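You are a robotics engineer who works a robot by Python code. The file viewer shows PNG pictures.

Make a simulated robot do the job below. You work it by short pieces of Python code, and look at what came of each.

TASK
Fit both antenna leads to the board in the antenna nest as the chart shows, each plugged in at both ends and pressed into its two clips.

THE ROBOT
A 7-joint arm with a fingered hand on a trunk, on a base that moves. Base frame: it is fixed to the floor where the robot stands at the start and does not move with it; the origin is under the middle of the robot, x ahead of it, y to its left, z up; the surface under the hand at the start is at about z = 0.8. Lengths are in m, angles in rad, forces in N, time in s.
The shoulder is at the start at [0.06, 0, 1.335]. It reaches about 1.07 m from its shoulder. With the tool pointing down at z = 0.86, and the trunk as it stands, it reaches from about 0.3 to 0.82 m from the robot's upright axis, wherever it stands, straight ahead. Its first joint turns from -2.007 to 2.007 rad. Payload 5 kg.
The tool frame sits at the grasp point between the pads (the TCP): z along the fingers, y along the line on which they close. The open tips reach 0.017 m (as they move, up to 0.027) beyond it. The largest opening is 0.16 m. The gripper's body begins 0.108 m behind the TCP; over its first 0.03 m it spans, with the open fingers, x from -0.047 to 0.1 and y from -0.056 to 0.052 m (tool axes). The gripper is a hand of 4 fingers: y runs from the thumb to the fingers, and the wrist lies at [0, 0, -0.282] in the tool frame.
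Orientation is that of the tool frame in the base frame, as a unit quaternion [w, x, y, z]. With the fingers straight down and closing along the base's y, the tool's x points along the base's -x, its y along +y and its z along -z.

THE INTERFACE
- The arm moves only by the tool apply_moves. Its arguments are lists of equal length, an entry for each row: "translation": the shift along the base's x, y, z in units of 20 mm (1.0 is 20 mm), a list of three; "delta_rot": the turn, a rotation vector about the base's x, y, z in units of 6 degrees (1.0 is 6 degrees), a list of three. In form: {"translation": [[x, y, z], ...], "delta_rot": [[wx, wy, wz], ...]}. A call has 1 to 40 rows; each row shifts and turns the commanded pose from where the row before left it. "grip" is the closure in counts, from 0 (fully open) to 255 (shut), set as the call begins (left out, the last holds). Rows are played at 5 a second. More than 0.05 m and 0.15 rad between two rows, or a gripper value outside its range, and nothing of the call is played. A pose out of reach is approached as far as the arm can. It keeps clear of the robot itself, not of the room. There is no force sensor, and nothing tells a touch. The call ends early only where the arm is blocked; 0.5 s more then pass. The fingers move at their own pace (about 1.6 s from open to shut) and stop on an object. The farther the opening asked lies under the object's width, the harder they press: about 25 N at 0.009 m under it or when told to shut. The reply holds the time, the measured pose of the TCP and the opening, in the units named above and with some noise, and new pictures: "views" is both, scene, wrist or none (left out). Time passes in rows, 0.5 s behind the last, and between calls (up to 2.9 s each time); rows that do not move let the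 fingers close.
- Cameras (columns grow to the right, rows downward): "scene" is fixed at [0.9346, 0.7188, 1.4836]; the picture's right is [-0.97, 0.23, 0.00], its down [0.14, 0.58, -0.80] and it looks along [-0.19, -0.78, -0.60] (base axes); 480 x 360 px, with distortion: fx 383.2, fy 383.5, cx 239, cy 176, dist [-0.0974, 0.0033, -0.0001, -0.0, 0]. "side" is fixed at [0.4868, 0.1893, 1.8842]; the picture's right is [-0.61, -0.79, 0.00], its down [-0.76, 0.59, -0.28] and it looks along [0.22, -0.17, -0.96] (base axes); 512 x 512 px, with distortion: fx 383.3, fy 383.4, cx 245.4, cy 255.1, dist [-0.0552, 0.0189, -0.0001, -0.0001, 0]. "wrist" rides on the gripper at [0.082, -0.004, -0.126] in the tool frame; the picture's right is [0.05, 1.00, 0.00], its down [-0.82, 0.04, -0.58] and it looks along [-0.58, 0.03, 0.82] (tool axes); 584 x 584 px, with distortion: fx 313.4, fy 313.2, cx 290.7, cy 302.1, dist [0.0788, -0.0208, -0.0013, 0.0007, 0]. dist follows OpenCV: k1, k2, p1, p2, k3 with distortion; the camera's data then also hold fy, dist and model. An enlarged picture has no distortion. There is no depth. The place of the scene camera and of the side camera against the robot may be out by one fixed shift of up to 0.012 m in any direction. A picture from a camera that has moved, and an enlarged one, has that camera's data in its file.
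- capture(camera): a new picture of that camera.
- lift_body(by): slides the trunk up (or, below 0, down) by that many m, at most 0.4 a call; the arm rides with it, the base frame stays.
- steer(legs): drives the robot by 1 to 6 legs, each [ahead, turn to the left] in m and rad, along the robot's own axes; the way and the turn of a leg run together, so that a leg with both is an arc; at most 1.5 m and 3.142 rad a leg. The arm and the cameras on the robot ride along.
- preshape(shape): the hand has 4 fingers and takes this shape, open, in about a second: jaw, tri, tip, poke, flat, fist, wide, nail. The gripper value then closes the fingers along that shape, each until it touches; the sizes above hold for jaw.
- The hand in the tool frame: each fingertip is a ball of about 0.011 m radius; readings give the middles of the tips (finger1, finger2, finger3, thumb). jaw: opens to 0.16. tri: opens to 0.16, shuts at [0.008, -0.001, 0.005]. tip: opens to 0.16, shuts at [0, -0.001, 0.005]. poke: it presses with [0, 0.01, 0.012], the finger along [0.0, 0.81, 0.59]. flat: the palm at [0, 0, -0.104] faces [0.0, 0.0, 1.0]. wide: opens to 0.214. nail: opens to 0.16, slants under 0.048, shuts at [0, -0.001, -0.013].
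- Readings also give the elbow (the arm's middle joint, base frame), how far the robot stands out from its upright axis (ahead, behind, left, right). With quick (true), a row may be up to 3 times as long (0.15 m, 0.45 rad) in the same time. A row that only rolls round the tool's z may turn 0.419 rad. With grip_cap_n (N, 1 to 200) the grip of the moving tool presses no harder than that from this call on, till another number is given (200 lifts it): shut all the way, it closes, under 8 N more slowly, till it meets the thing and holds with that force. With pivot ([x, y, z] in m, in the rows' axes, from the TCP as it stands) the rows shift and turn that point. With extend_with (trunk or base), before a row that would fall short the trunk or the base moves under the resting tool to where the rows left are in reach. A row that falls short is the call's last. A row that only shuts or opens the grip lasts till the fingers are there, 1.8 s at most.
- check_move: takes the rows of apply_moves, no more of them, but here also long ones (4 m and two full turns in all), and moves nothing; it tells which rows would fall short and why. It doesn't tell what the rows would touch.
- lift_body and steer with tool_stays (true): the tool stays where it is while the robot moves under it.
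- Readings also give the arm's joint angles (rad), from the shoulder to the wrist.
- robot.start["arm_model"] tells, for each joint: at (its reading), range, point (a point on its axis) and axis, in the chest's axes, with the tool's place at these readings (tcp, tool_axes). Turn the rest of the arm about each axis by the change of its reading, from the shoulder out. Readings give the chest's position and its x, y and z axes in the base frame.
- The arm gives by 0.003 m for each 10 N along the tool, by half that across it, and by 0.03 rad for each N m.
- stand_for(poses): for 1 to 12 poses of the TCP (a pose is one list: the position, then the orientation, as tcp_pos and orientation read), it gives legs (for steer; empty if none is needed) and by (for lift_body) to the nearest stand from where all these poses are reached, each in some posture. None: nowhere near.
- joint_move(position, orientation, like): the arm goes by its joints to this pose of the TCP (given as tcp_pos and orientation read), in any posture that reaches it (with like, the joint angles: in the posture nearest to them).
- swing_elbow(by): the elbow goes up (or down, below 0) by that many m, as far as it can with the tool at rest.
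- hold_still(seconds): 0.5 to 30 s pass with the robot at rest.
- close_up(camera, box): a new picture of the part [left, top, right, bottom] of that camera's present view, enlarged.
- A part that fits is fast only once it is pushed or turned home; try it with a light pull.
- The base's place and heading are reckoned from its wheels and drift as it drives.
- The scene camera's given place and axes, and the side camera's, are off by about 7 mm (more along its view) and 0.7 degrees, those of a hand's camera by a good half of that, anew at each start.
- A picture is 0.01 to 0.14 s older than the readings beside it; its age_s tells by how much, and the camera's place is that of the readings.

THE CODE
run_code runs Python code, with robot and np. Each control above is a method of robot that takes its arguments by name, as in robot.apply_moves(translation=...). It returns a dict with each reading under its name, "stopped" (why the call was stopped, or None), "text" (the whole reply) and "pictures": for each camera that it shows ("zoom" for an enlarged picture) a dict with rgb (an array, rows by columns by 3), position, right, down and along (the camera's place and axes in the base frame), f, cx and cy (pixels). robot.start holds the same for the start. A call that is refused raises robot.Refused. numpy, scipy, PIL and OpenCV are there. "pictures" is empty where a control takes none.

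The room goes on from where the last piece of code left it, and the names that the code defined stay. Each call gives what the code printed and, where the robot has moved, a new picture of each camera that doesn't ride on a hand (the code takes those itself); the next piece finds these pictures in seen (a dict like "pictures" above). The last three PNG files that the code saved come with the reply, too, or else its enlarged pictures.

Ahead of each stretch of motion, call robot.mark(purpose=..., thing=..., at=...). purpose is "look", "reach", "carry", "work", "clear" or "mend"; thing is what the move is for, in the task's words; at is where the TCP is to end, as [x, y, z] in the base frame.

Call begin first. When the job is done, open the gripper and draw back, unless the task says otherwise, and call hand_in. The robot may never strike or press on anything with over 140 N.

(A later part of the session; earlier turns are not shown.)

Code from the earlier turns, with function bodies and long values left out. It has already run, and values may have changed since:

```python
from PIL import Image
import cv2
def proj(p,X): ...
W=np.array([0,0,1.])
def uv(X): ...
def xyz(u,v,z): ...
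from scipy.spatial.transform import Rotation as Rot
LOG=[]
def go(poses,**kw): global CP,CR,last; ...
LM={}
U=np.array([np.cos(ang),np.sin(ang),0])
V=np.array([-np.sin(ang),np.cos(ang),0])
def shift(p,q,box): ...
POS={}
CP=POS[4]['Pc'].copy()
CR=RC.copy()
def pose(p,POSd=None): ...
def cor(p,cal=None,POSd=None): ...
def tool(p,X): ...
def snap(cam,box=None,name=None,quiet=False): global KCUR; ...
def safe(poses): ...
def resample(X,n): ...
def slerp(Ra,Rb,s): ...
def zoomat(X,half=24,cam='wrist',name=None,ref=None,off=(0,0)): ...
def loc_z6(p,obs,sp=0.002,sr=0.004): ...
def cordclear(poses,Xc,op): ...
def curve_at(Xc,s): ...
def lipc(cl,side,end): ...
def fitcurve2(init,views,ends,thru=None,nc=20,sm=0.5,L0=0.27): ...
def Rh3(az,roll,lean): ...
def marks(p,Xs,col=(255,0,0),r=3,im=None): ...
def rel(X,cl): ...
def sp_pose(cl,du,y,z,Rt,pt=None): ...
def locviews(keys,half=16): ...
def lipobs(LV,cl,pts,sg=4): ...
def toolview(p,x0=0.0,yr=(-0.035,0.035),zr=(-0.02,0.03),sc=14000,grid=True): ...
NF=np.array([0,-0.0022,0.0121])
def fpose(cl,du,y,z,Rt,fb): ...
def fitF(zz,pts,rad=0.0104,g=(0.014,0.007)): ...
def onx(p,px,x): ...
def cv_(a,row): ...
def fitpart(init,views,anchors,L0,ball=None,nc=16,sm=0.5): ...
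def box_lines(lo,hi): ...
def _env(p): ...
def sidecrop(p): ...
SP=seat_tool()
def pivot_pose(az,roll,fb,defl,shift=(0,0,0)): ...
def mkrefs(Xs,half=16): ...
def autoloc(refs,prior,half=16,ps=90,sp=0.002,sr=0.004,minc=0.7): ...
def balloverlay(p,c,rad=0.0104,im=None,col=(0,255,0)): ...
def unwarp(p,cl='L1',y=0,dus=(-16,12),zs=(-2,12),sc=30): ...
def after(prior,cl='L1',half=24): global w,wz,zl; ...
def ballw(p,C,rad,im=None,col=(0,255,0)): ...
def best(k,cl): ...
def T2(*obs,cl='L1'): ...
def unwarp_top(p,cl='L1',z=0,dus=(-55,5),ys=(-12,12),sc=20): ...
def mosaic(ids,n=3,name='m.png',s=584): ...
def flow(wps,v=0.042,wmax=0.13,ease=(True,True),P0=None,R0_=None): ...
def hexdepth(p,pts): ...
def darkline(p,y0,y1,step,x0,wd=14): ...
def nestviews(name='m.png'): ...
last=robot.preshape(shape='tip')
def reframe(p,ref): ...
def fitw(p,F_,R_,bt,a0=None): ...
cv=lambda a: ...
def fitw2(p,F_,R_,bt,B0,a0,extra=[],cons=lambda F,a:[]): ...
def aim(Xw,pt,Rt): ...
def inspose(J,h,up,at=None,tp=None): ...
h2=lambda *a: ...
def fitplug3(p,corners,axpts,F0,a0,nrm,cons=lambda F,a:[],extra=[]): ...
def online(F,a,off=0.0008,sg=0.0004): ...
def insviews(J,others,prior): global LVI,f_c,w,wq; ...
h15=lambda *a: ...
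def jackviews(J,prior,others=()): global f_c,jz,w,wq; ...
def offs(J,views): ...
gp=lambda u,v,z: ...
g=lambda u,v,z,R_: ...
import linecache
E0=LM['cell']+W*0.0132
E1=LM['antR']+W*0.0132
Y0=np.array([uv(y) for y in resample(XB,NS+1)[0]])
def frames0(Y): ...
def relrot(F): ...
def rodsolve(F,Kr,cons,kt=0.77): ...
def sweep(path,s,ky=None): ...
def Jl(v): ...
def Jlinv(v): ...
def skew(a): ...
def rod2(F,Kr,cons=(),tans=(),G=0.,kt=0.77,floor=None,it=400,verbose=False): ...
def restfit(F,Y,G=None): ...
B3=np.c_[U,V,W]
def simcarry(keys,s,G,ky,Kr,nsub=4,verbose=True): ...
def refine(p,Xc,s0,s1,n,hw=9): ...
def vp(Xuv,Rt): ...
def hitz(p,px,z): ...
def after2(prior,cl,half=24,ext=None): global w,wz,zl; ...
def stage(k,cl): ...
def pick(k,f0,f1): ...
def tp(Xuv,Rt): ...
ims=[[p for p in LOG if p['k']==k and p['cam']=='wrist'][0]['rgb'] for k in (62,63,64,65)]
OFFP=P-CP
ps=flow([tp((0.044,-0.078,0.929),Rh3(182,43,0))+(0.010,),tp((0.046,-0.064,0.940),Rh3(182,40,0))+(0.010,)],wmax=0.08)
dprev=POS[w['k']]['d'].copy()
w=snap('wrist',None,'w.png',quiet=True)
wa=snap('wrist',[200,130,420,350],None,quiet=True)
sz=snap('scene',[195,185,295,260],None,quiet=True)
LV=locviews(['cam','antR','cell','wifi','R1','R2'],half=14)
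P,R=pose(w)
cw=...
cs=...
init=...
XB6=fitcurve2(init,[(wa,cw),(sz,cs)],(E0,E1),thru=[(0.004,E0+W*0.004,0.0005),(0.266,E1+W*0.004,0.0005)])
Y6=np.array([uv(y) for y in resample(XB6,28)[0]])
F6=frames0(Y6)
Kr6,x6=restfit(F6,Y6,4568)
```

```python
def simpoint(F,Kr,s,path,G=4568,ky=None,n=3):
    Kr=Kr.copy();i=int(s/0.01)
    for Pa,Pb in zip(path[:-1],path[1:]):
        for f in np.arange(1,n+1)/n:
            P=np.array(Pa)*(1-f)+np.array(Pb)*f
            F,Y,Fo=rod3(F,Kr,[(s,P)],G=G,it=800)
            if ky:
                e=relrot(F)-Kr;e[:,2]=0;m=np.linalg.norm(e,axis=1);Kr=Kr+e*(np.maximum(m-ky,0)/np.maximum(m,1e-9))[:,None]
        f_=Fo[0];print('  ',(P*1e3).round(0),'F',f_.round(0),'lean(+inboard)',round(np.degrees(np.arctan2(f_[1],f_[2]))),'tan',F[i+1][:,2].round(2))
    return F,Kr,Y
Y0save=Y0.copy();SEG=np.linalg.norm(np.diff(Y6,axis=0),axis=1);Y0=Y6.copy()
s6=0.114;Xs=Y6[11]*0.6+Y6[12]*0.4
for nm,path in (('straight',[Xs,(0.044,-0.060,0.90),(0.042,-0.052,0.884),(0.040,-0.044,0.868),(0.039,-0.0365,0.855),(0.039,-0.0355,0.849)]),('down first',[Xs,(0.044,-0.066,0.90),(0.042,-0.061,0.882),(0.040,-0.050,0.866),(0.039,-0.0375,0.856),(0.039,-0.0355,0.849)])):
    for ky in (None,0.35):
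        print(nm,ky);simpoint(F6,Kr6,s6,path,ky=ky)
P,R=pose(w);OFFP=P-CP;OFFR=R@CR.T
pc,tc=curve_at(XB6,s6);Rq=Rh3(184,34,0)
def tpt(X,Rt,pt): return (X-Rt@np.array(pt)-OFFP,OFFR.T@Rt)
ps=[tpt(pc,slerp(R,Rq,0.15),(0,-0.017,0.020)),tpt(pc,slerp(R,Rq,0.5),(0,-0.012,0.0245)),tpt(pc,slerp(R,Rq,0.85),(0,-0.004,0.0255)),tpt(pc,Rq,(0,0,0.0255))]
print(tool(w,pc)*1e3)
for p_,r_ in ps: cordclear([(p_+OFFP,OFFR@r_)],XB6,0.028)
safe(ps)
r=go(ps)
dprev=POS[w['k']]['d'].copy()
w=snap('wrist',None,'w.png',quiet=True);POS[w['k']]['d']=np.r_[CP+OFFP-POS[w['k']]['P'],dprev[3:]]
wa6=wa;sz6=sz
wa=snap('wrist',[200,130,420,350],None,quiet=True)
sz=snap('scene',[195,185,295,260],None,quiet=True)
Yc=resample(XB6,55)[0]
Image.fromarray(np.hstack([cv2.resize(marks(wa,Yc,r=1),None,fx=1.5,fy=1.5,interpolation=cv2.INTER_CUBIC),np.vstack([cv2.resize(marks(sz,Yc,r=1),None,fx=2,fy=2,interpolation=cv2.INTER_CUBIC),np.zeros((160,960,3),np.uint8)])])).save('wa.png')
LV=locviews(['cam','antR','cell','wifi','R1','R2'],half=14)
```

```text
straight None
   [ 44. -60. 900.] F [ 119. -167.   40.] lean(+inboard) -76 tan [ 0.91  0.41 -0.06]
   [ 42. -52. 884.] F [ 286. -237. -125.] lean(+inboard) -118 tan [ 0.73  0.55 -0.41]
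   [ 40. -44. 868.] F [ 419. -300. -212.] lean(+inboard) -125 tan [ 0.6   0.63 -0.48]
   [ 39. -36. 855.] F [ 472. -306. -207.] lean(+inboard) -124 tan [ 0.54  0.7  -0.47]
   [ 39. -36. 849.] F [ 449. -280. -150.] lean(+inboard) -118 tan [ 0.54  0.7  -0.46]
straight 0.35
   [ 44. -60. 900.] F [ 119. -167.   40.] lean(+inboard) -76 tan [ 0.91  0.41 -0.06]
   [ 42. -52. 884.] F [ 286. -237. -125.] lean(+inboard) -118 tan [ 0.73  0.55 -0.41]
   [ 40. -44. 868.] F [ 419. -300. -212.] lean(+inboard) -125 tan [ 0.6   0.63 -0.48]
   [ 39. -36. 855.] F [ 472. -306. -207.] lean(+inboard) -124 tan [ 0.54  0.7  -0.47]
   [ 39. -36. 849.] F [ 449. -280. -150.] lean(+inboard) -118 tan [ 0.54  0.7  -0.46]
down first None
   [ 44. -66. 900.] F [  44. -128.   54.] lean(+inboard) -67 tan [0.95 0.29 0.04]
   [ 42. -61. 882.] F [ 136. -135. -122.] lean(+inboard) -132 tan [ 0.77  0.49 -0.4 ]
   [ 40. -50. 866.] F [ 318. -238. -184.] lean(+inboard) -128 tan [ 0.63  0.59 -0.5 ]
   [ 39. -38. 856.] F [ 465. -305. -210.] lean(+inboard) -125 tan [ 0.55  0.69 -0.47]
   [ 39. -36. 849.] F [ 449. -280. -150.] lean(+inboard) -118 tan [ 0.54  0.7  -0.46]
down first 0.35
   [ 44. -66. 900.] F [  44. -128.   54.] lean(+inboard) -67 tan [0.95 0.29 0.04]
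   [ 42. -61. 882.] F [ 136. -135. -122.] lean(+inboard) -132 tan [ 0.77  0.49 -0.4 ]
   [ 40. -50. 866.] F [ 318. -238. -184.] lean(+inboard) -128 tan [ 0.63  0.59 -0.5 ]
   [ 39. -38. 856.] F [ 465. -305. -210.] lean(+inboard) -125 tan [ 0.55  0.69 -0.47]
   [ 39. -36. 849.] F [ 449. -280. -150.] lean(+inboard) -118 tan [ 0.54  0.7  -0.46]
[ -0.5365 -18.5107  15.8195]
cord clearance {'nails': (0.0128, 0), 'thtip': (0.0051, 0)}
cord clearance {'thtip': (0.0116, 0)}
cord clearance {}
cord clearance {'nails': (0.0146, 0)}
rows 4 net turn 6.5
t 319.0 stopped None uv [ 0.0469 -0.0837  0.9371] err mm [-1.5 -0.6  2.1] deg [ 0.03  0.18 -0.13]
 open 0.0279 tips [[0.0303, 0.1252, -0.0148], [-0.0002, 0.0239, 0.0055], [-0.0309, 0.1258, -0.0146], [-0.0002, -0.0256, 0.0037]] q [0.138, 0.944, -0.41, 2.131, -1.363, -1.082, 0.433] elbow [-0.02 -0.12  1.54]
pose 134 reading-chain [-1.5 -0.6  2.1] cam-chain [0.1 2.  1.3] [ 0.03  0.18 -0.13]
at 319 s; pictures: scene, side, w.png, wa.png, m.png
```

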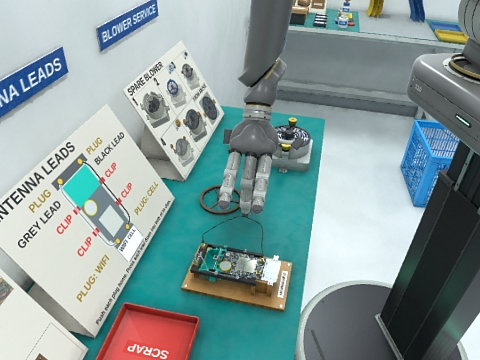

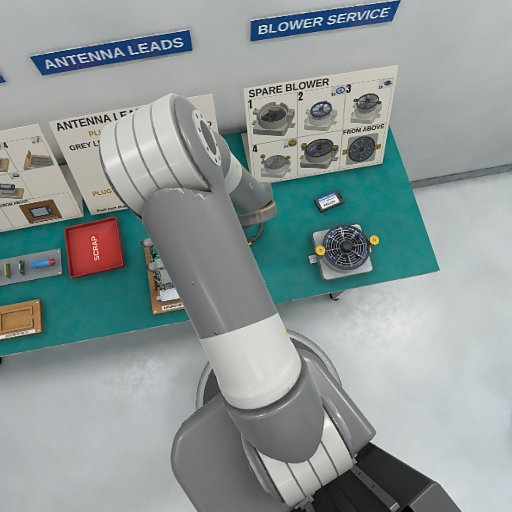

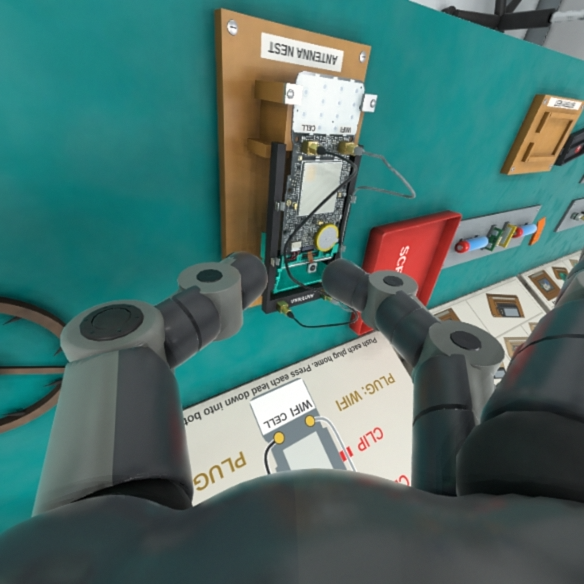

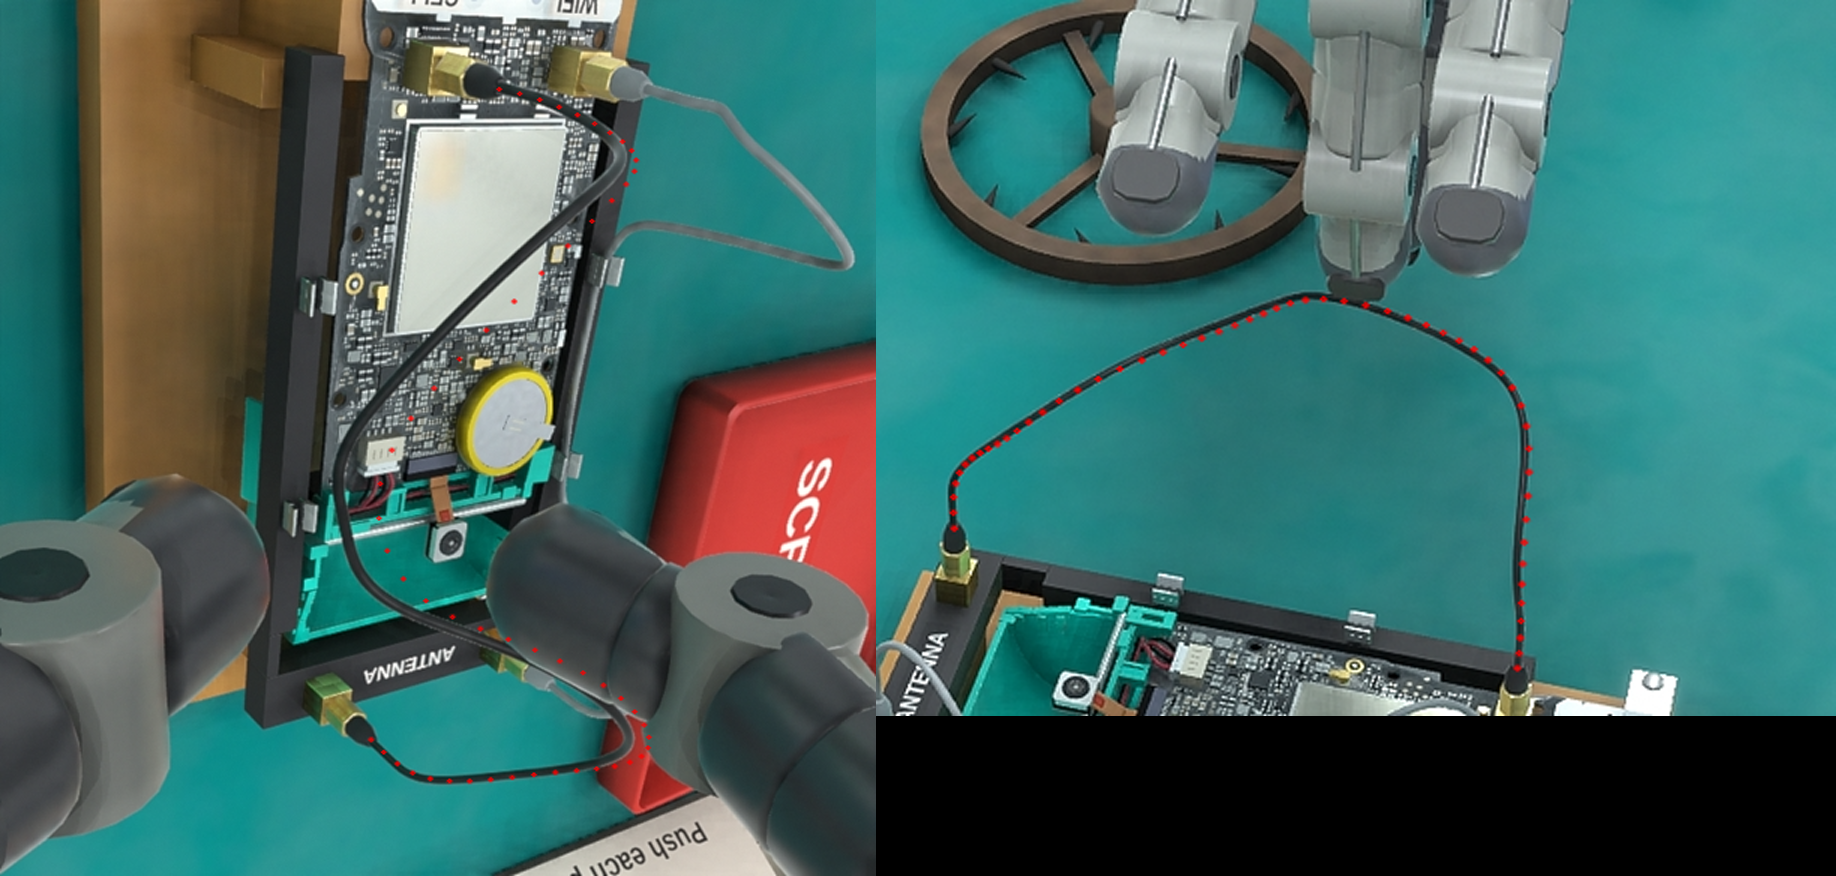

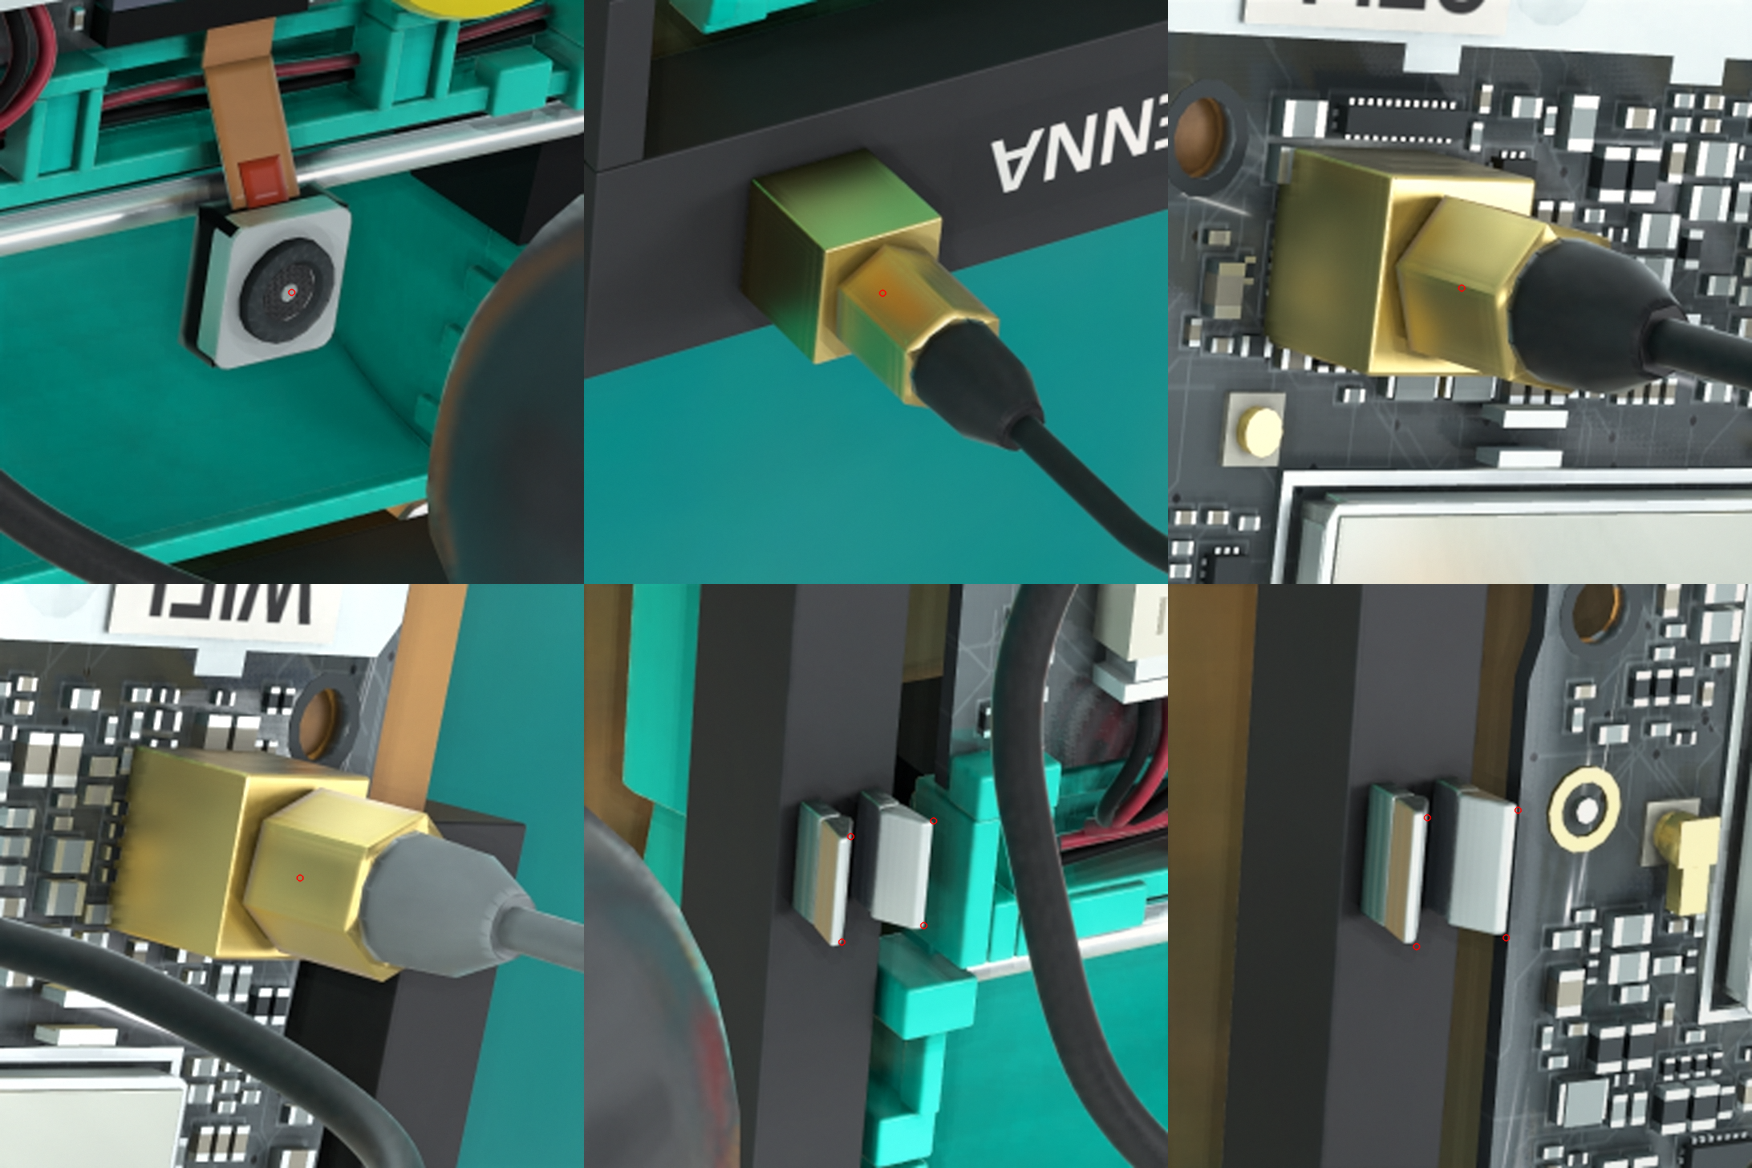

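```python
loc_z6(w,[(LM['cam'],(288,292),LV['cam'],3),(LM['antR'],((941+815)/2-584,(217+362)/2),LV['antR'],4),(LM['cell'],((1533+1370)/2-1168,(179+374)/2),LV['cell'],4),(LM['wifi'],((368+217)/2,(776+958)/2-584),LV['wifi'],4)])
P,R=pose(w);print('off',((uv(P)-uv(CP))*1e3).round(1))
cw=np.array([(520,98),(560,114),(597,131),(619,152),(614,176),(580,205),(530,247),(480,290),(430,337),(385,387),(355,430),(343,470),(343,520),(352,560),(375,592),(420,618),(480,641),(540,662),(590,690),(620,718),(627,740),(612,758),(560,771),(490,777),(440,778),(408,772),(388,756)])/1.5
cs=(np.array([(953,505),(957,475),(985,450),(1040,413),(1110,372),(1180,341),(1250,312),(1298,297),(1330,297),(1370,306),(1420,326),(1470,351),(1503,378),(1520,410),(1524,460),(1521,530),(1519,600),(1519,645)])-[876,0])/2.
XB7=fitcurve2(XB6[::10],[(wa,cw),(sz,cs)],(E0,E1),thru=[(0.004,E0+W*0.004,0.0005),(0.266,E1+W*0.004,0.0005)])
for it in range(1):
    rw=[x[0] for x in refine(wa,XB7,0.06,0.14,25,hw=6) if x[3]>1.2];rs=[x[0] for x in refine(sz,XB7,0.01,0.26,60,hw=7) if x[3]>1.2]
    XB7=fitcurve2(XB7[::5].tolist()+[XB7[-1]],[(wa,cw),(sz,rs)],(E0,E1),thru=[(0.004,E0+W*0.004,0.0005),(0.266,E1+W*0.004,0.0005)])
Y7=np.array([uv(y) for y in resample(XB7,28)[0]])
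for i,y in enumerate(resample(XB7,28)[0]):
    if 6<i<17: print(i*10,(uv(y)*1e3).round(1),(tool(w,y)*1e3).round(1))
F7=frames0(Y7);SEG=np.linalg.norm(np.diff(Y7,axis=0),axis=1);Y0=Y7.copy()
print('free G',restfit(F7,Y7)[1].round(0))
Xs=Y7[11]*0.6+Y7[12]*0.4
for G in (0,1500,3000,4500):
    print('G',G);simpoint(F7,restfit(F7,Y7,G)[0],0.114,[Xs,(0.044,-0.064,0.895),(0.042,-0.054,0.880),(0.040,-0.044,0.866),(0.039,-0.0355,0.850)],G=G,ky=0.35)
sq=zoomat(curve_at(XB7,0.114)[0]+W*0.01,14,'scene',ref=snap('scene',None,None,quiet=True))
ft=np.array(last['fingertips']);fc=ft[1]*[0,1,1]+[0,0.0011,0.0008]
im=marks(sq,resample(XB7,136)[0],r=1);im=marks(sq,[P+R@(fc+NF+[x,0,0]) for x in(-0.0055,0,0.0055)],col=(255,255,0),r=2,im=im)
q=cor(sq);C=P+R@fc;dd=C-q['position'];dd/=np.linalg.norm(dd);aa=np.cross(dd,W);aa/=np.linalg.norm(aa);bb=np.cross(dd,aa)
im=marks(sq,[C+0.0104*(np.cos(t)*aa+np.sin(t)*bb) for t in np.arange(36)*np.pi/18],col=(0,255,0),r=1,im=im)
Image.fromarray(cv2.resize(im,None,fx=2.5,fy=2.5,interpolation=cv2.INTER_CUBIC)).save('m.png')
```

```text
loc [ 0.02  0.94  1.24  0.4   1.14 -0.91] [-0.3 -0.9 -0.   0.9  0.2  0.2  0.2 -0. ]
off [-0.8  1.   1.9]
curve rms 0.56 length 0.2714
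curve rms 0.47 length 0.2717
70 [ 10.4 -48.7 917.7] [34.5 18.4 35.7]
80 [ 16.8 -56.3 916.6] [28.6 11.2 32.2]
90 [ 24.2 -62.8 914.2] [21.7  4.1 30.3]
100 [ 32.5 -68.  912.1] [13.7 -1.8 28.8]
110 [ 42.  -71.2 911.9] [ 4.5 -5.1 26.8]
120 [ 51.7 -70.6 914. ] [-5.3 -4.  24.9]
130 [ 59.5 -65.9 917.9] [-13.3   1.7  24. ]
140 [ 63.9 -58.1 922.4] [-18.3  10.4  24.5]
150 [ 67.1 -49.6 926.7] [-22.   19.7  25.5]
160 [ 71.  -41.1 930.4] [-26.5  28.6  27. ]
free G [  -9.    5.   -7. -600.   63. 1249. 9091.]
G 0
   [ 44. -64. 895.] F [ 167. -251.  110.] lean(+inboard) -66 tan [0.97 0.18 0.12]
   [ 42. -54. 880.] F [ 268. -355.   78.] lean(+inboard) -78 tan [0.93 0.36 0.05]
   [ 40. -44. 866.] F [ 284. -340.   45.] lean(+inboard) -82 tan [ 0.85  0.52 -0.01]
   [ 39. -36. 850.] F [ 184. -276.  227.] lean(+inboard) -51 tan [ 0.79  0.61 -0.07]
G 1500
   [ 44. -64. 895.] F [ 146. -256.  104.] lean(+inboard) -68 tan [0.97 0.21 0.11]
   [ 42. -54. 880.] F [ 246. -352.   45.] lean(+inboard) -83 tan [ 0.91  0.42 -0.01]
   [ 40. -44. 866.] F [ 296. -349.  -31.] lean(+inboard) -95 tan [ 0.8   0.59 -0.11]
   [ 39. -36. 850.] F [ 236. -294.   93.] lean(+inboard) -73 tan [ 0.73  0.67 -0.17]
G 3000
   [ 44. -64. 895.] F [ 122. -242.   88.] lean(+inboard) -70 tan [0.96 0.25 0.08]
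   [ 42. -54. 880.] F [ 239. -307.  -21.] lean(+inboard) -94 tan [ 0.85  0.5  -0.14]
   [ 40. -44. 866.] F [ 340. -336. -122.] lean(+inboard) -110 tan [ 0.73  0.63 -0.27]
   [ 39. -36. 850.] F [ 325. -302.  -43.] lean(+inboard) -98 tan [ 0.65  0.7  -0.3 ]
G 4500
   [ 44. -64. 895.] F [  92. -175.   40.] lean(+inboard) -77 tan [0.94 0.34 0.  ]
   [ 42. -54. 880.] F [ 269. -234. -136.] lean(+inboard) -120 tan [ 0.76  0.54 -0.37]
   [ 40. -44. 866.] F [ 424. -309. -220.] lean(+inboard) -125 tan [ 0.64  0.63 -0.45]
   [ 39. -36. 850.] F [ 454. -294. -172.] lean(+inboard) -120 tan [ 0.58  0.69 -0.44]
at 319 s; pictures: m.png
```

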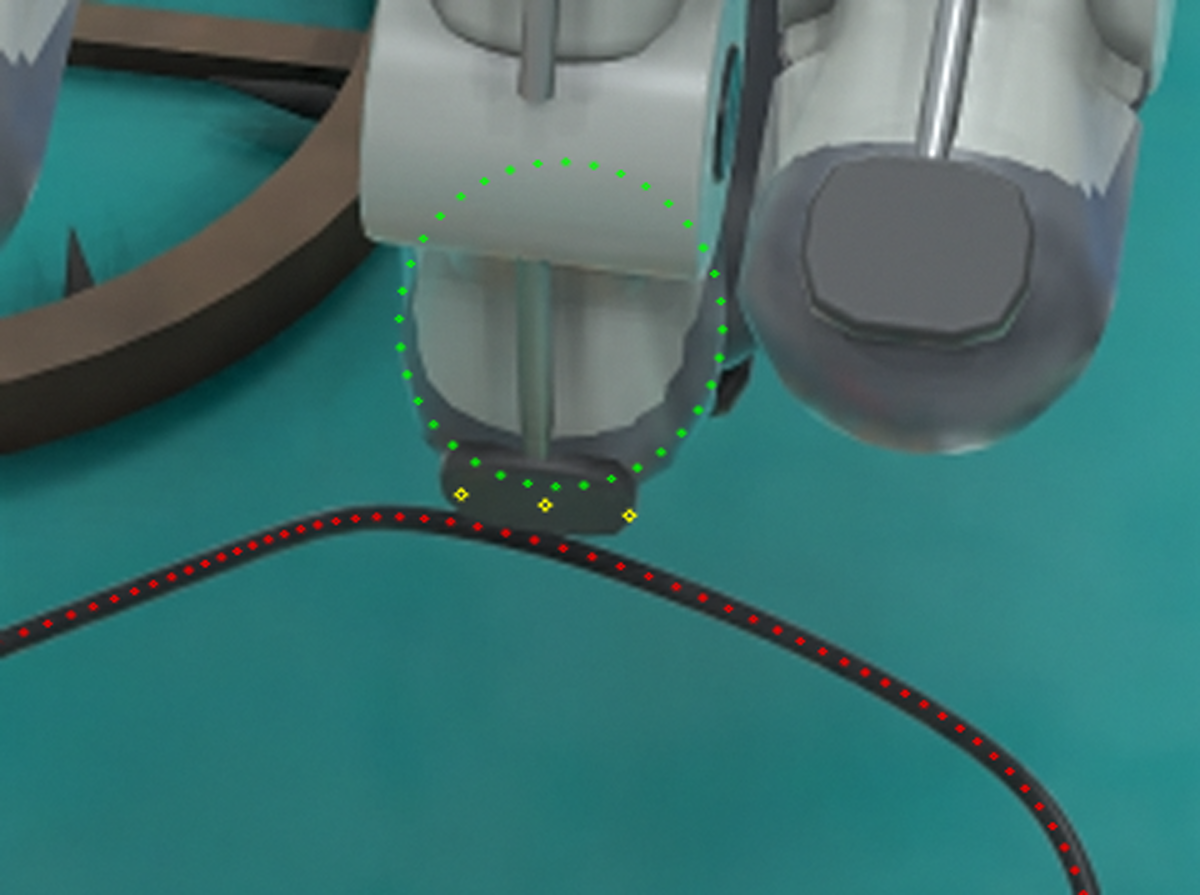

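```python
def scene_fit(p,fc,box=None,sc=4,Xs=()):
    P,R=pose(p);q=cor(p)
    c=proj(q,P+R@fc);h=int(0.022*q['f']/0.78);x0,y0=int(c[0])-h,int(c[1])-int(h*0.5)
    im=cv2.resize(p['rgb'][max(y0,0):y0+int(1.4*h),x0:x0+2*h],None,fx=sc,fy=sc,interpolation=cv2.INTER_CUBIC)
    def dot(X,col,r=2):
        a_=(proj(q,X)-[x0,max(y0,0)]+0.5)*sc-0.5;cv2.circle(im,tuple(np.round(a_*16).astype(int)),r*16,col,1,cv2.LINE_AA,4)
    for x in(-0.0055,0,0.0055): dot(P+R@(fc+NF+[x,0,0]),(255,255,0),3)
    C=P+R@fc;dd=C-q['position'];dd/=np.linalg.norm(dd);aa=np.cross(dd,W);aa/=np.linalg.norm(aa);bb=np.cross(dd,aa)
    for t in np.arange(36)*np.pi/18: dot(C+0.0104*(np.cos(t)*aa+np.sin(t)*bb),(0,255,0))
    for x in (-0.016,-0.013,0.013,0.016):
        for z in (0.0095,0.0115,0.0135): dot(P+R@np.array([x,-0.0007,z]),(255,0,0))
    print('px per mm of tool z',np.round((proj(q,C+R@[0,0,0.001])-proj(q,C))*sc,2))
    return im
a128=[p for p in LOG if p['k']==128 and p['cam']=='scene'][0];a129=[p for p in LOG if p['k']==129 and p['cam']=='scene'][0]
i1=scene_fit(a128,np.array([0,0.0081,0.0071]),sc=10);i2=scene_fit(a129,np.array([0,0.0081,0.0071]),sc=10)
Image.fromarray(np.hstack([i1,i2])).save('m.png')
wn=snap('wrist',[200,130,420,350],None,quiet=True);print(shift(wa,wn,[215,280,255,380]))
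```

```text
px per mm of tool z [-0.42 16.23]
px per mm of tool z [-1.77 16.8 ]
(np.float32(0.0), np.float32(0.0), 1.0)
at 319 s; pictures: m.png
```

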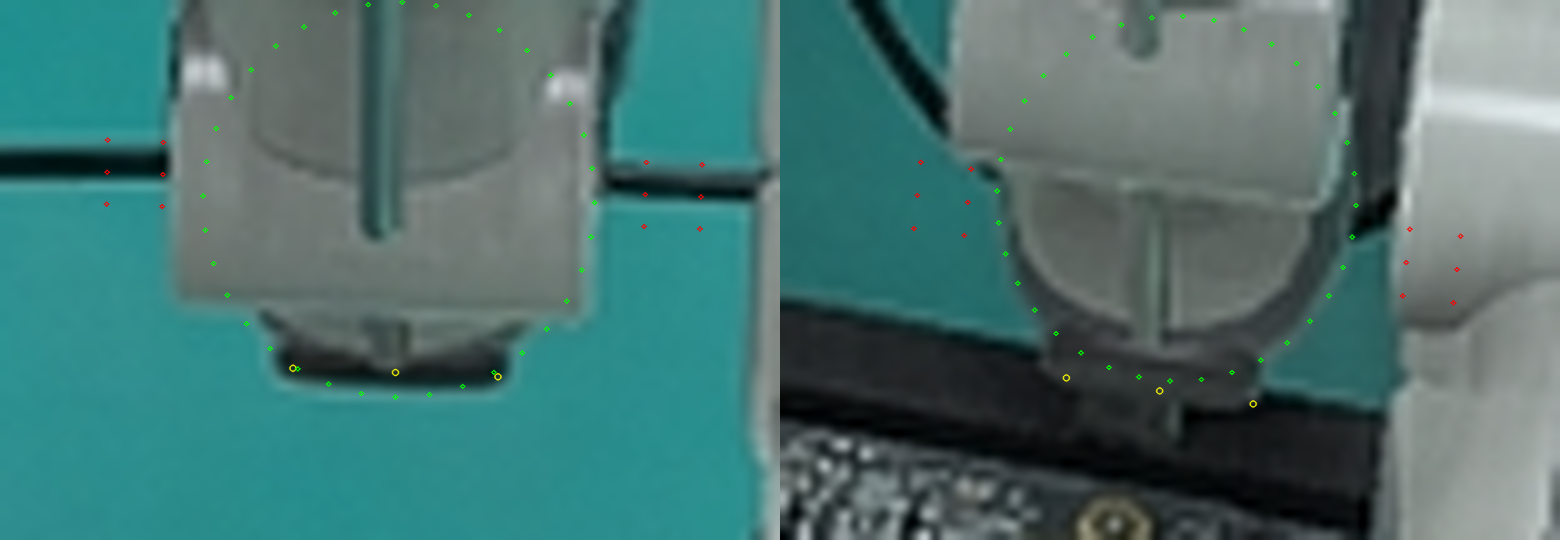

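```python
P,R=pose(w);OFFP=P-CP;OFFR=R@CR.T
pc,tc=curve_at(XB7,0.1135);print(uv(pc),np.degrees(np.arctan2(tc@V,tc@U)),np.degrees(np.arcsin(tc[2])))
xg=-tc;zg=-W-xg*(-W@xg);zg/=np.linalg.norm(zg);Rg=np.c_[xg,np.cross(zg,xg),zg]@Rot.from_rotvec([-np.radians(26),0,0]).as_matrix()
print((B3.T@Rg).round(2))
ps=[tpt(pc,slerp(R,Rg,0.3),(0,-0.0033,0.0235)),tpt(pc,slerp(R,Rg,0.65),(0,-0.0017,0.020)),tpt(pc,slerp(R,Rg,0.92),(0,-0.0008,0.0163)),tpt(pc,Rg,(0,-0.0007,0.0136))]
for p_,r_ in ps: cordclear([(p_+OFFP,OFFR@r_)],XB7,0.011)
safe(ps)
r=go(ps,grip=238,grip_cap_n=5)
dprev=POS[w['k']]['d'].copy()
w=snap('wrist',None,'w.png',quiet=True);POS[w['k']]['d']=np.r_[CP+OFFP-POS[w['k']]['P'],dprev[3:]]
wa7=wa;sz7=sz
wa=snap('wrist',[200,130,420,350],None,quiet=True)
sz=snap('scene',[195,185,295,260],None,quiet=True)
Yc=resample(XB7,55)[0]
Image.fromarray(np.hstack([cv2.resize(marks(wa,Yc,r=1),None,fx=1.5,fy=1.5,interpolation=cv2.INTER_CUBIC),np.vstack([cv2.resize(marks(sz,Yc,r=1),None,fx=2,fy=2,interpolation=cv2.INTER_CUBIC),np.zeros((160,960,3),np.uint8)])])).save('wa.png')
LV=locviews(['cam','antR','cell','wifi','R1','R2'],half=14)
```

```text
[ 0.0454 -0.0715  0.9124] -0.4318214049599003 10.67510556281044
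[[-0.98 -0.07  0.17]
 [ 0.01  0.9   0.44]
 [-0.19  0.43 -0.88]]
cord clearance {'nails': (0.0118, 0), 'thtip': (0.0109, 0), 'ftip': (0.0126, 0)}
cord clearance {'nails': (0.0104, 0), 'thtip': (0.0094, 0), 'ftip': (0.0097, 0)}
cord clearance {'nails': (0.01, 0), 'thtip': (0.0078, 0), 'ftip': (0.0069, 0)}
cord clearance {'nails': (0.0107, 0), 'thtip': (0.0065, 0), 'ftip': (0.0055, 0)}
rows 4 net turn 14.3
t 320.2 stopped None uv [ 0.0432 -0.0772  0.9233] err mm [-0.4  0.8  0.6] deg [-0.12  0.19  0.14]
 open 0.0106 tips [[0.03, 0.1179, -0.009], [0.0001, 0.0127, 0.0063], [-0.0302, 0.1225, -0.0124], [0.0004, -0.0178, 0.0042]] q [0.028, 0.906, -0.391, 2.311, -0.937, -0.904, 0.007] elbow [-0.04 -0.09  1.55]
pose 135 reading-chain [-0.4  0.8  0.6] cam-chain [-0.7  2.4  0.7] [-0.12  0.19  0.14]
at 320 s; pictures: scene, side, w.png, wa.png, m.png
```

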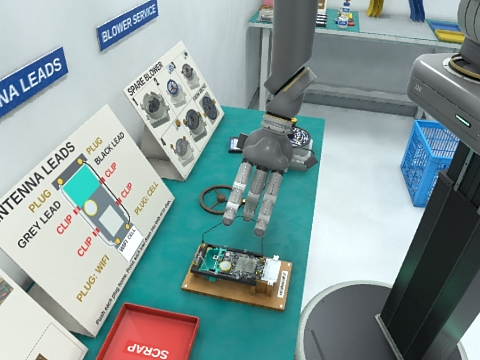

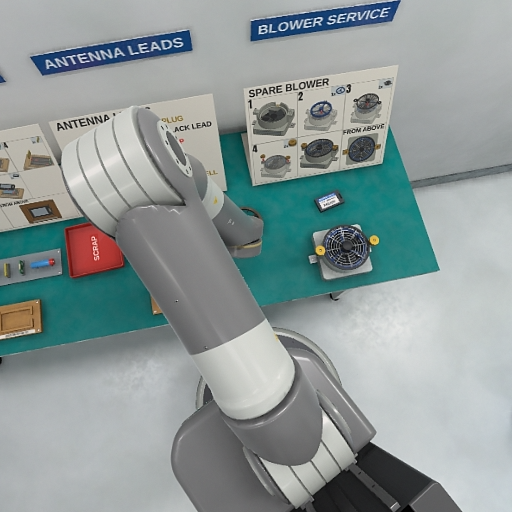

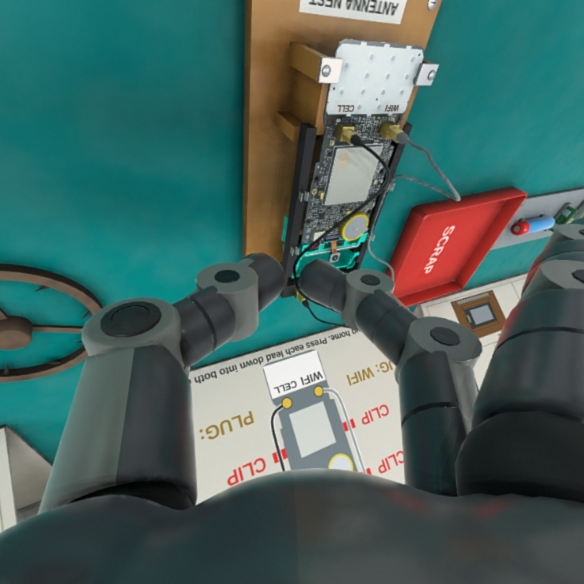

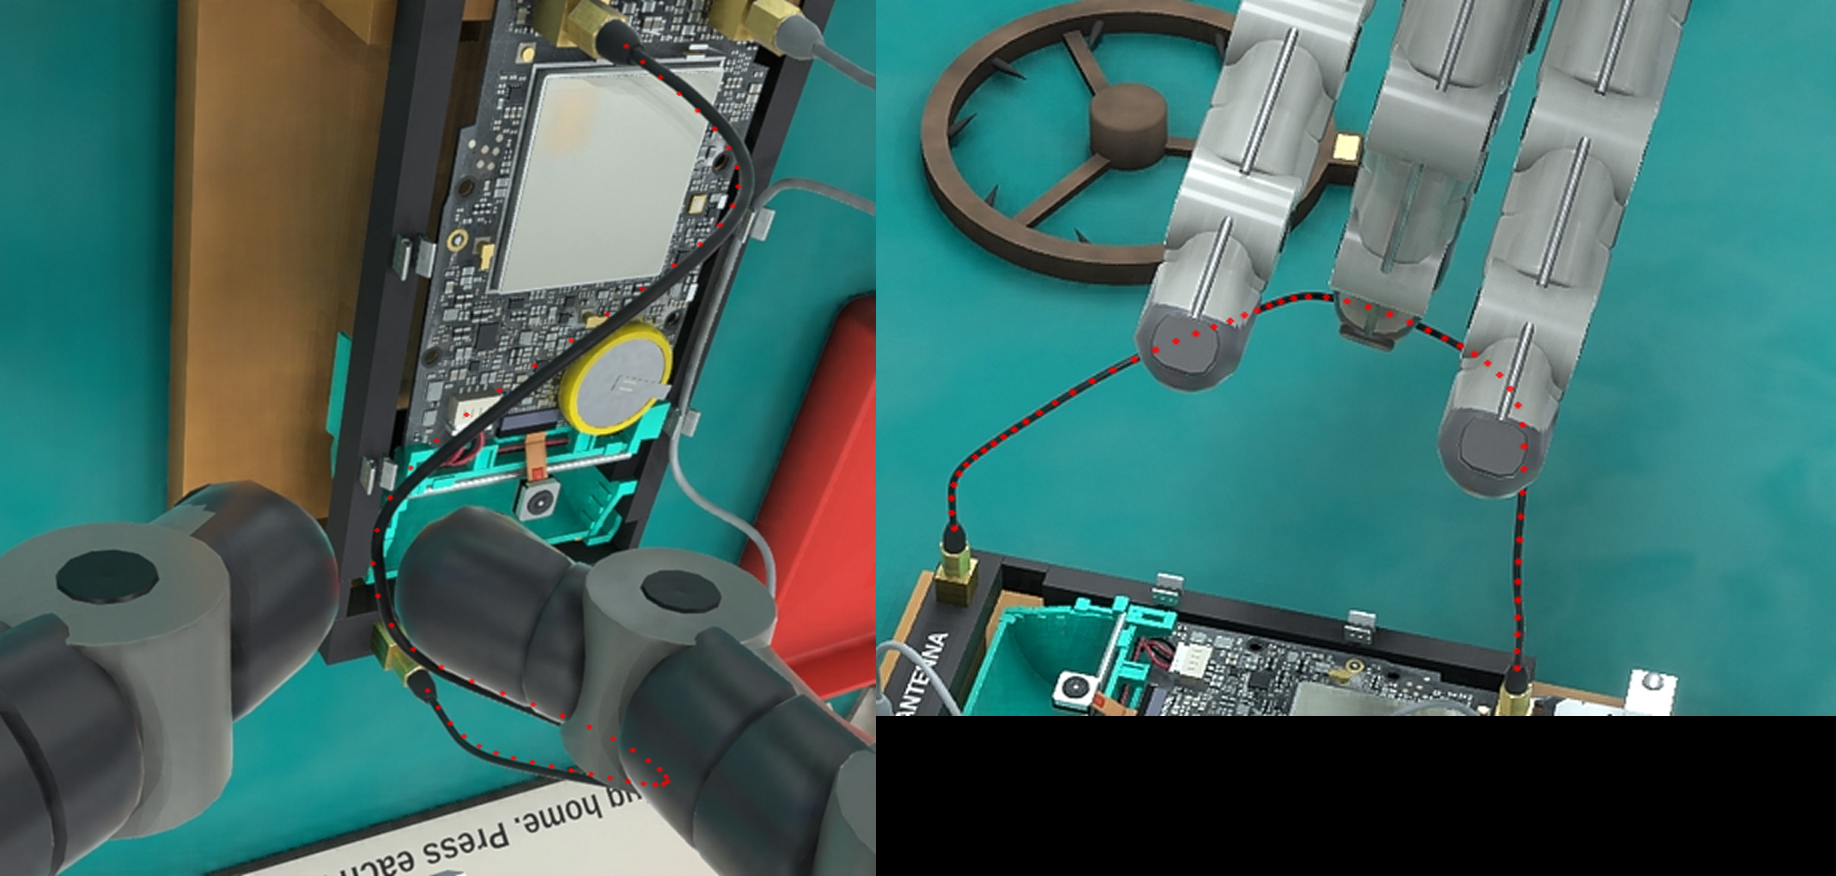

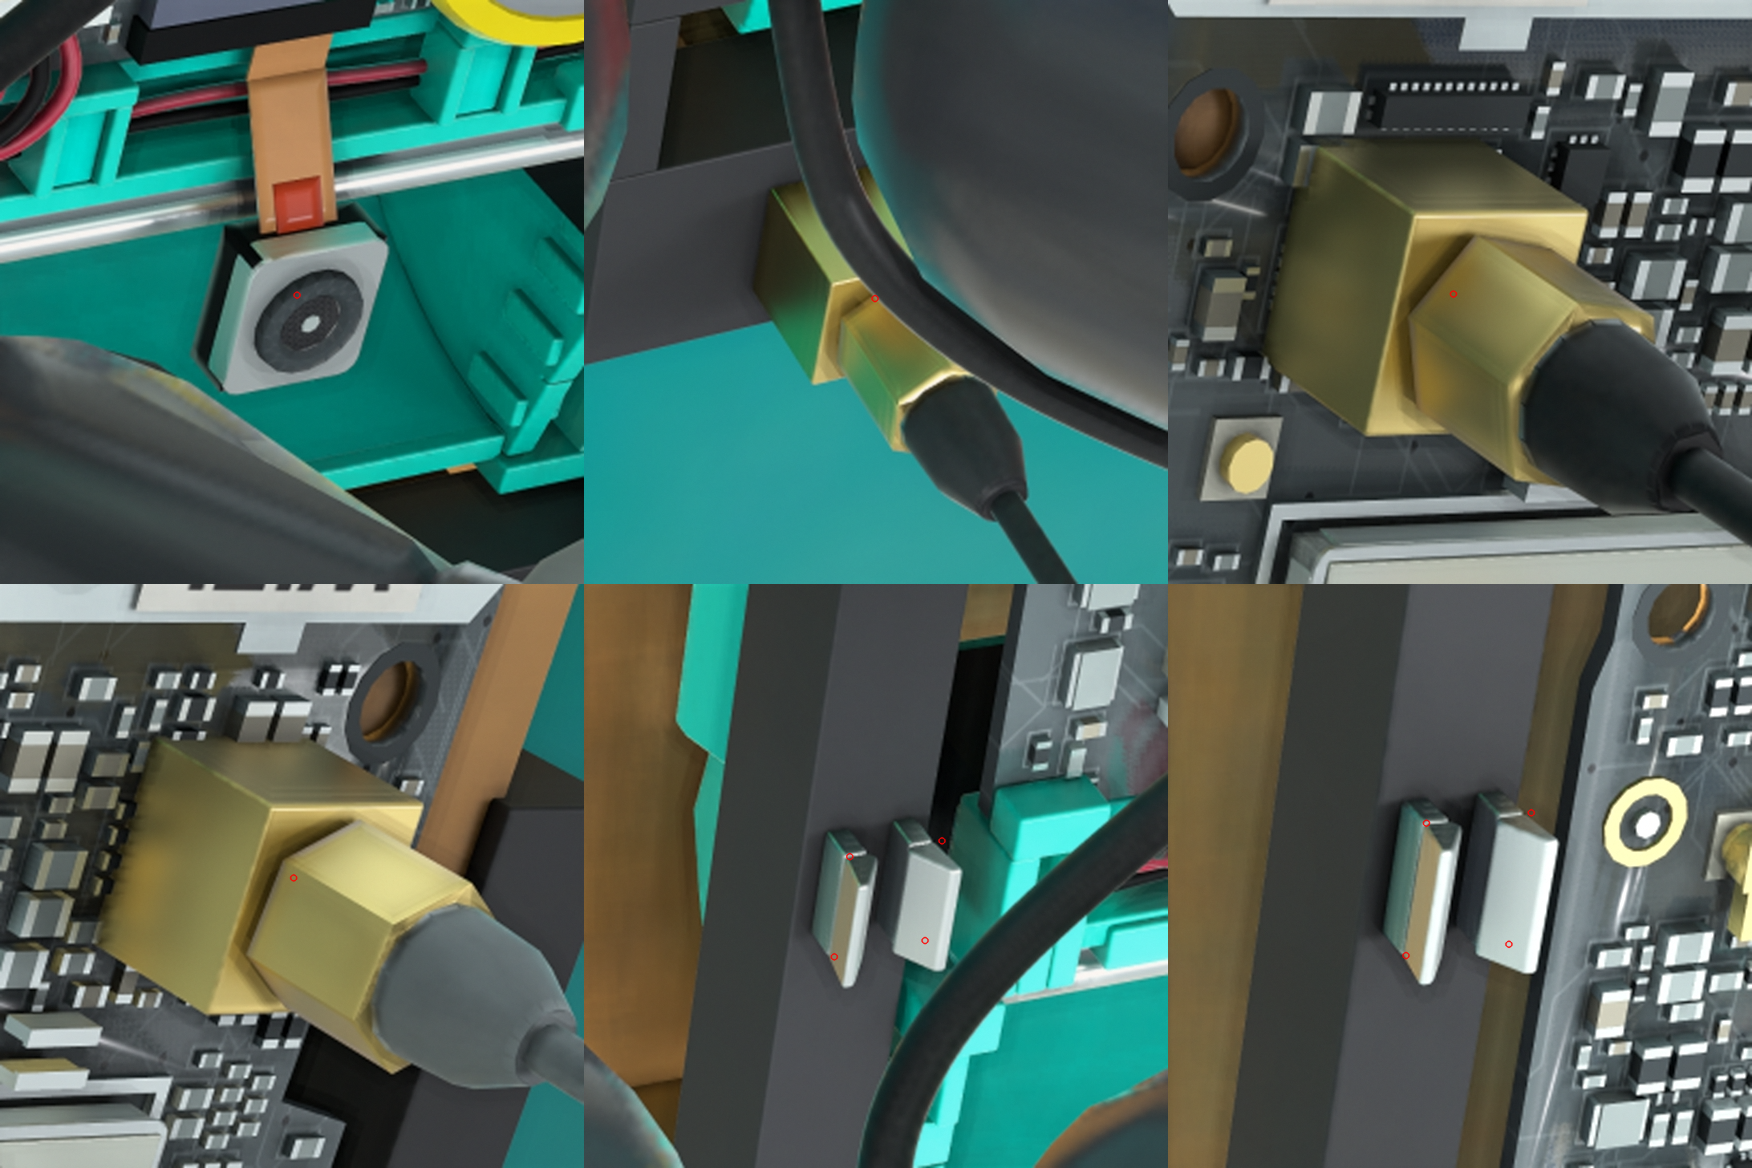

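```python
loc_z6(w,[(LM['cam'],(310,323),LV['cam'],3),(LM['cell'],((1587+1368)/2-1168,(212+435)/2),LV['cell'],4),(LM['wifi'],((423+211)/2,(802+1014)/2-584),LV['wifi'],4),(lipc('R1',-1,1),(848-584,985-584),LV['R1'],6),(lipc('R1',1,1),(940-584,968-584),LV['R1'],6)])
P,R=pose(w);print('off',((uv(P)-uv(CP))*1e3).round(1))
rw=[x[0] for x in refine(wa,XB7,0.06,0.135,25,hw=7) if x[3]>1.2]
XB8=fitcurve2(XB7[::5].tolist()+[XB7[-1]],[(wa7,cw),(wa,rw),(sz7,rs)],(E0,E1),thru=[(0.004,E0+W*0.004,0.0005),(0.266,E1+W*0.004,0.0005)])
for Xc in (XB7,XB8): print([(tool(w,curve_at(Xc,s)[0])*1e3).round(1).tolist() for s in (0.1035,0.1085,0.1135,0.1185,0.1235)])
ft=np.array(last['fingertips']);fc=ft[1]*[0,1,1]+[0,0.0011,0.0008];print(fc)
sn=snap('scene',None,None,quiet=True);sq=zoomat(P,20,'scene',ref=sn)
i3=scene_fit(sq,fc,sc=3)
wz=snap('wrist',[258,235,330,307],None,quiet=True)
i4=balloverlay(wz,fc,im=marks(wz,resample(XB8,136)[0],r=1))
Image.fromarray(np.hstack([i3,cv2.resize(i4,(i3.shape[0],i3.shape[0]),interpolation=cv2.INTER_CUBIC)])).save('m.png')
```

```text
loc [-0.42  0.68 -0.11  0.67  0.8   0.91] [ 0.2 -0.2 -0.1  0.2  0.1 -0.1 -0.1  0.  -0.3  0.1]
off [-1.2  0.9  0.2]
curve rms 0.71 length 0.2715
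[[9.0, 2.4, 11.9], [4.3, 0.7, 12.1], [-0.7, 0.1, 12.2], [-5.7, 0.7, 12.1], [-10.4, 2.4, 12.0]]
[[9.0, 2.3, 12.0], [4.3, 0.5, 12.3], [-0.7, -0.0, 12.4], [-5.6, 0.7, 12.3], [-10.3, 2.6, 12.1]]
[0.     0.0138 0.0071]
px per mm of tool z [-3.64 11.68]
at 320 s; pictures: m.png
```

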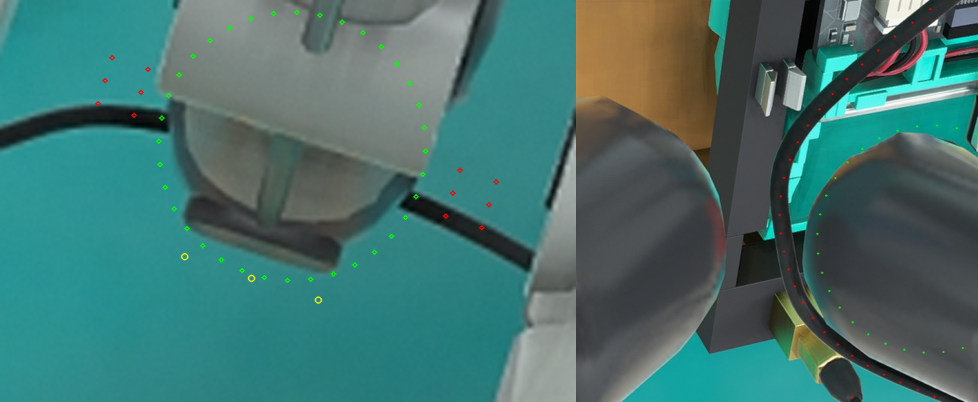

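```python
P,R=pose(w);OFFP=P-CP;OFFR=R@CR.T
wzp=wz;sqp=sq
r=go([(CP,CR)],grip=255,grip_cap_n=5)
dprev=POS[w['k']]['d'].copy()
w=snap('wrist',None,None,quiet=True);POS[w['k']]['d']=np.r_[CP+OFFP-POS[w['k']]['P'],Rot.from_matrix(OFFR@CR@POS[w['k']]['R'].T).as_rotvec()]
sq=zoomat(P,20,'scene',ref=sn)
i3=scene_fit(sq,np.array([0,0.0081,0.0071]),sc=5)
wz=snap('wrist',[258,235,330,307],None,quiet=True)
i4=balloverlay(wz,np.array([0,0.0081,0.0071]),im=marks(wz,resample(XB8,136)[0],r=1))
Image.fromarray(np.hstack([i3,cv2.resize(i4,(i3.shape[0],i3.shape[0]),interpolation=cv2.INTER_CUBIC)])).save('m.png')
```

```text
t 321.1 stopped None uv [ 0.0434 -0.0771  0.9235] err mm [-0.2  0.8  0.8] deg [-0.12  0.19  0.14]
 open 0.0002 tips [[0.0303, 0.12, -0.0112], [-0.0003, 0.007, 0.0058], [-0.0304, 0.1229, -0.0125], [0.0002, -0.0112, 0.0041]] q [0.028, 0.906, -0.391, 2.311, -0.937, -0.904, 0.009] elbow [-0.04 -0.09  1.55]
pose 136 reading-chain [-0.2  0.8  0.8] cam-chain [-0.5  2.3  1. ] [-0.12  0.19  0.14]
px per mm of tool z [-6.03 19.34]
at 321 s; pictures: scene, side, m.png
```

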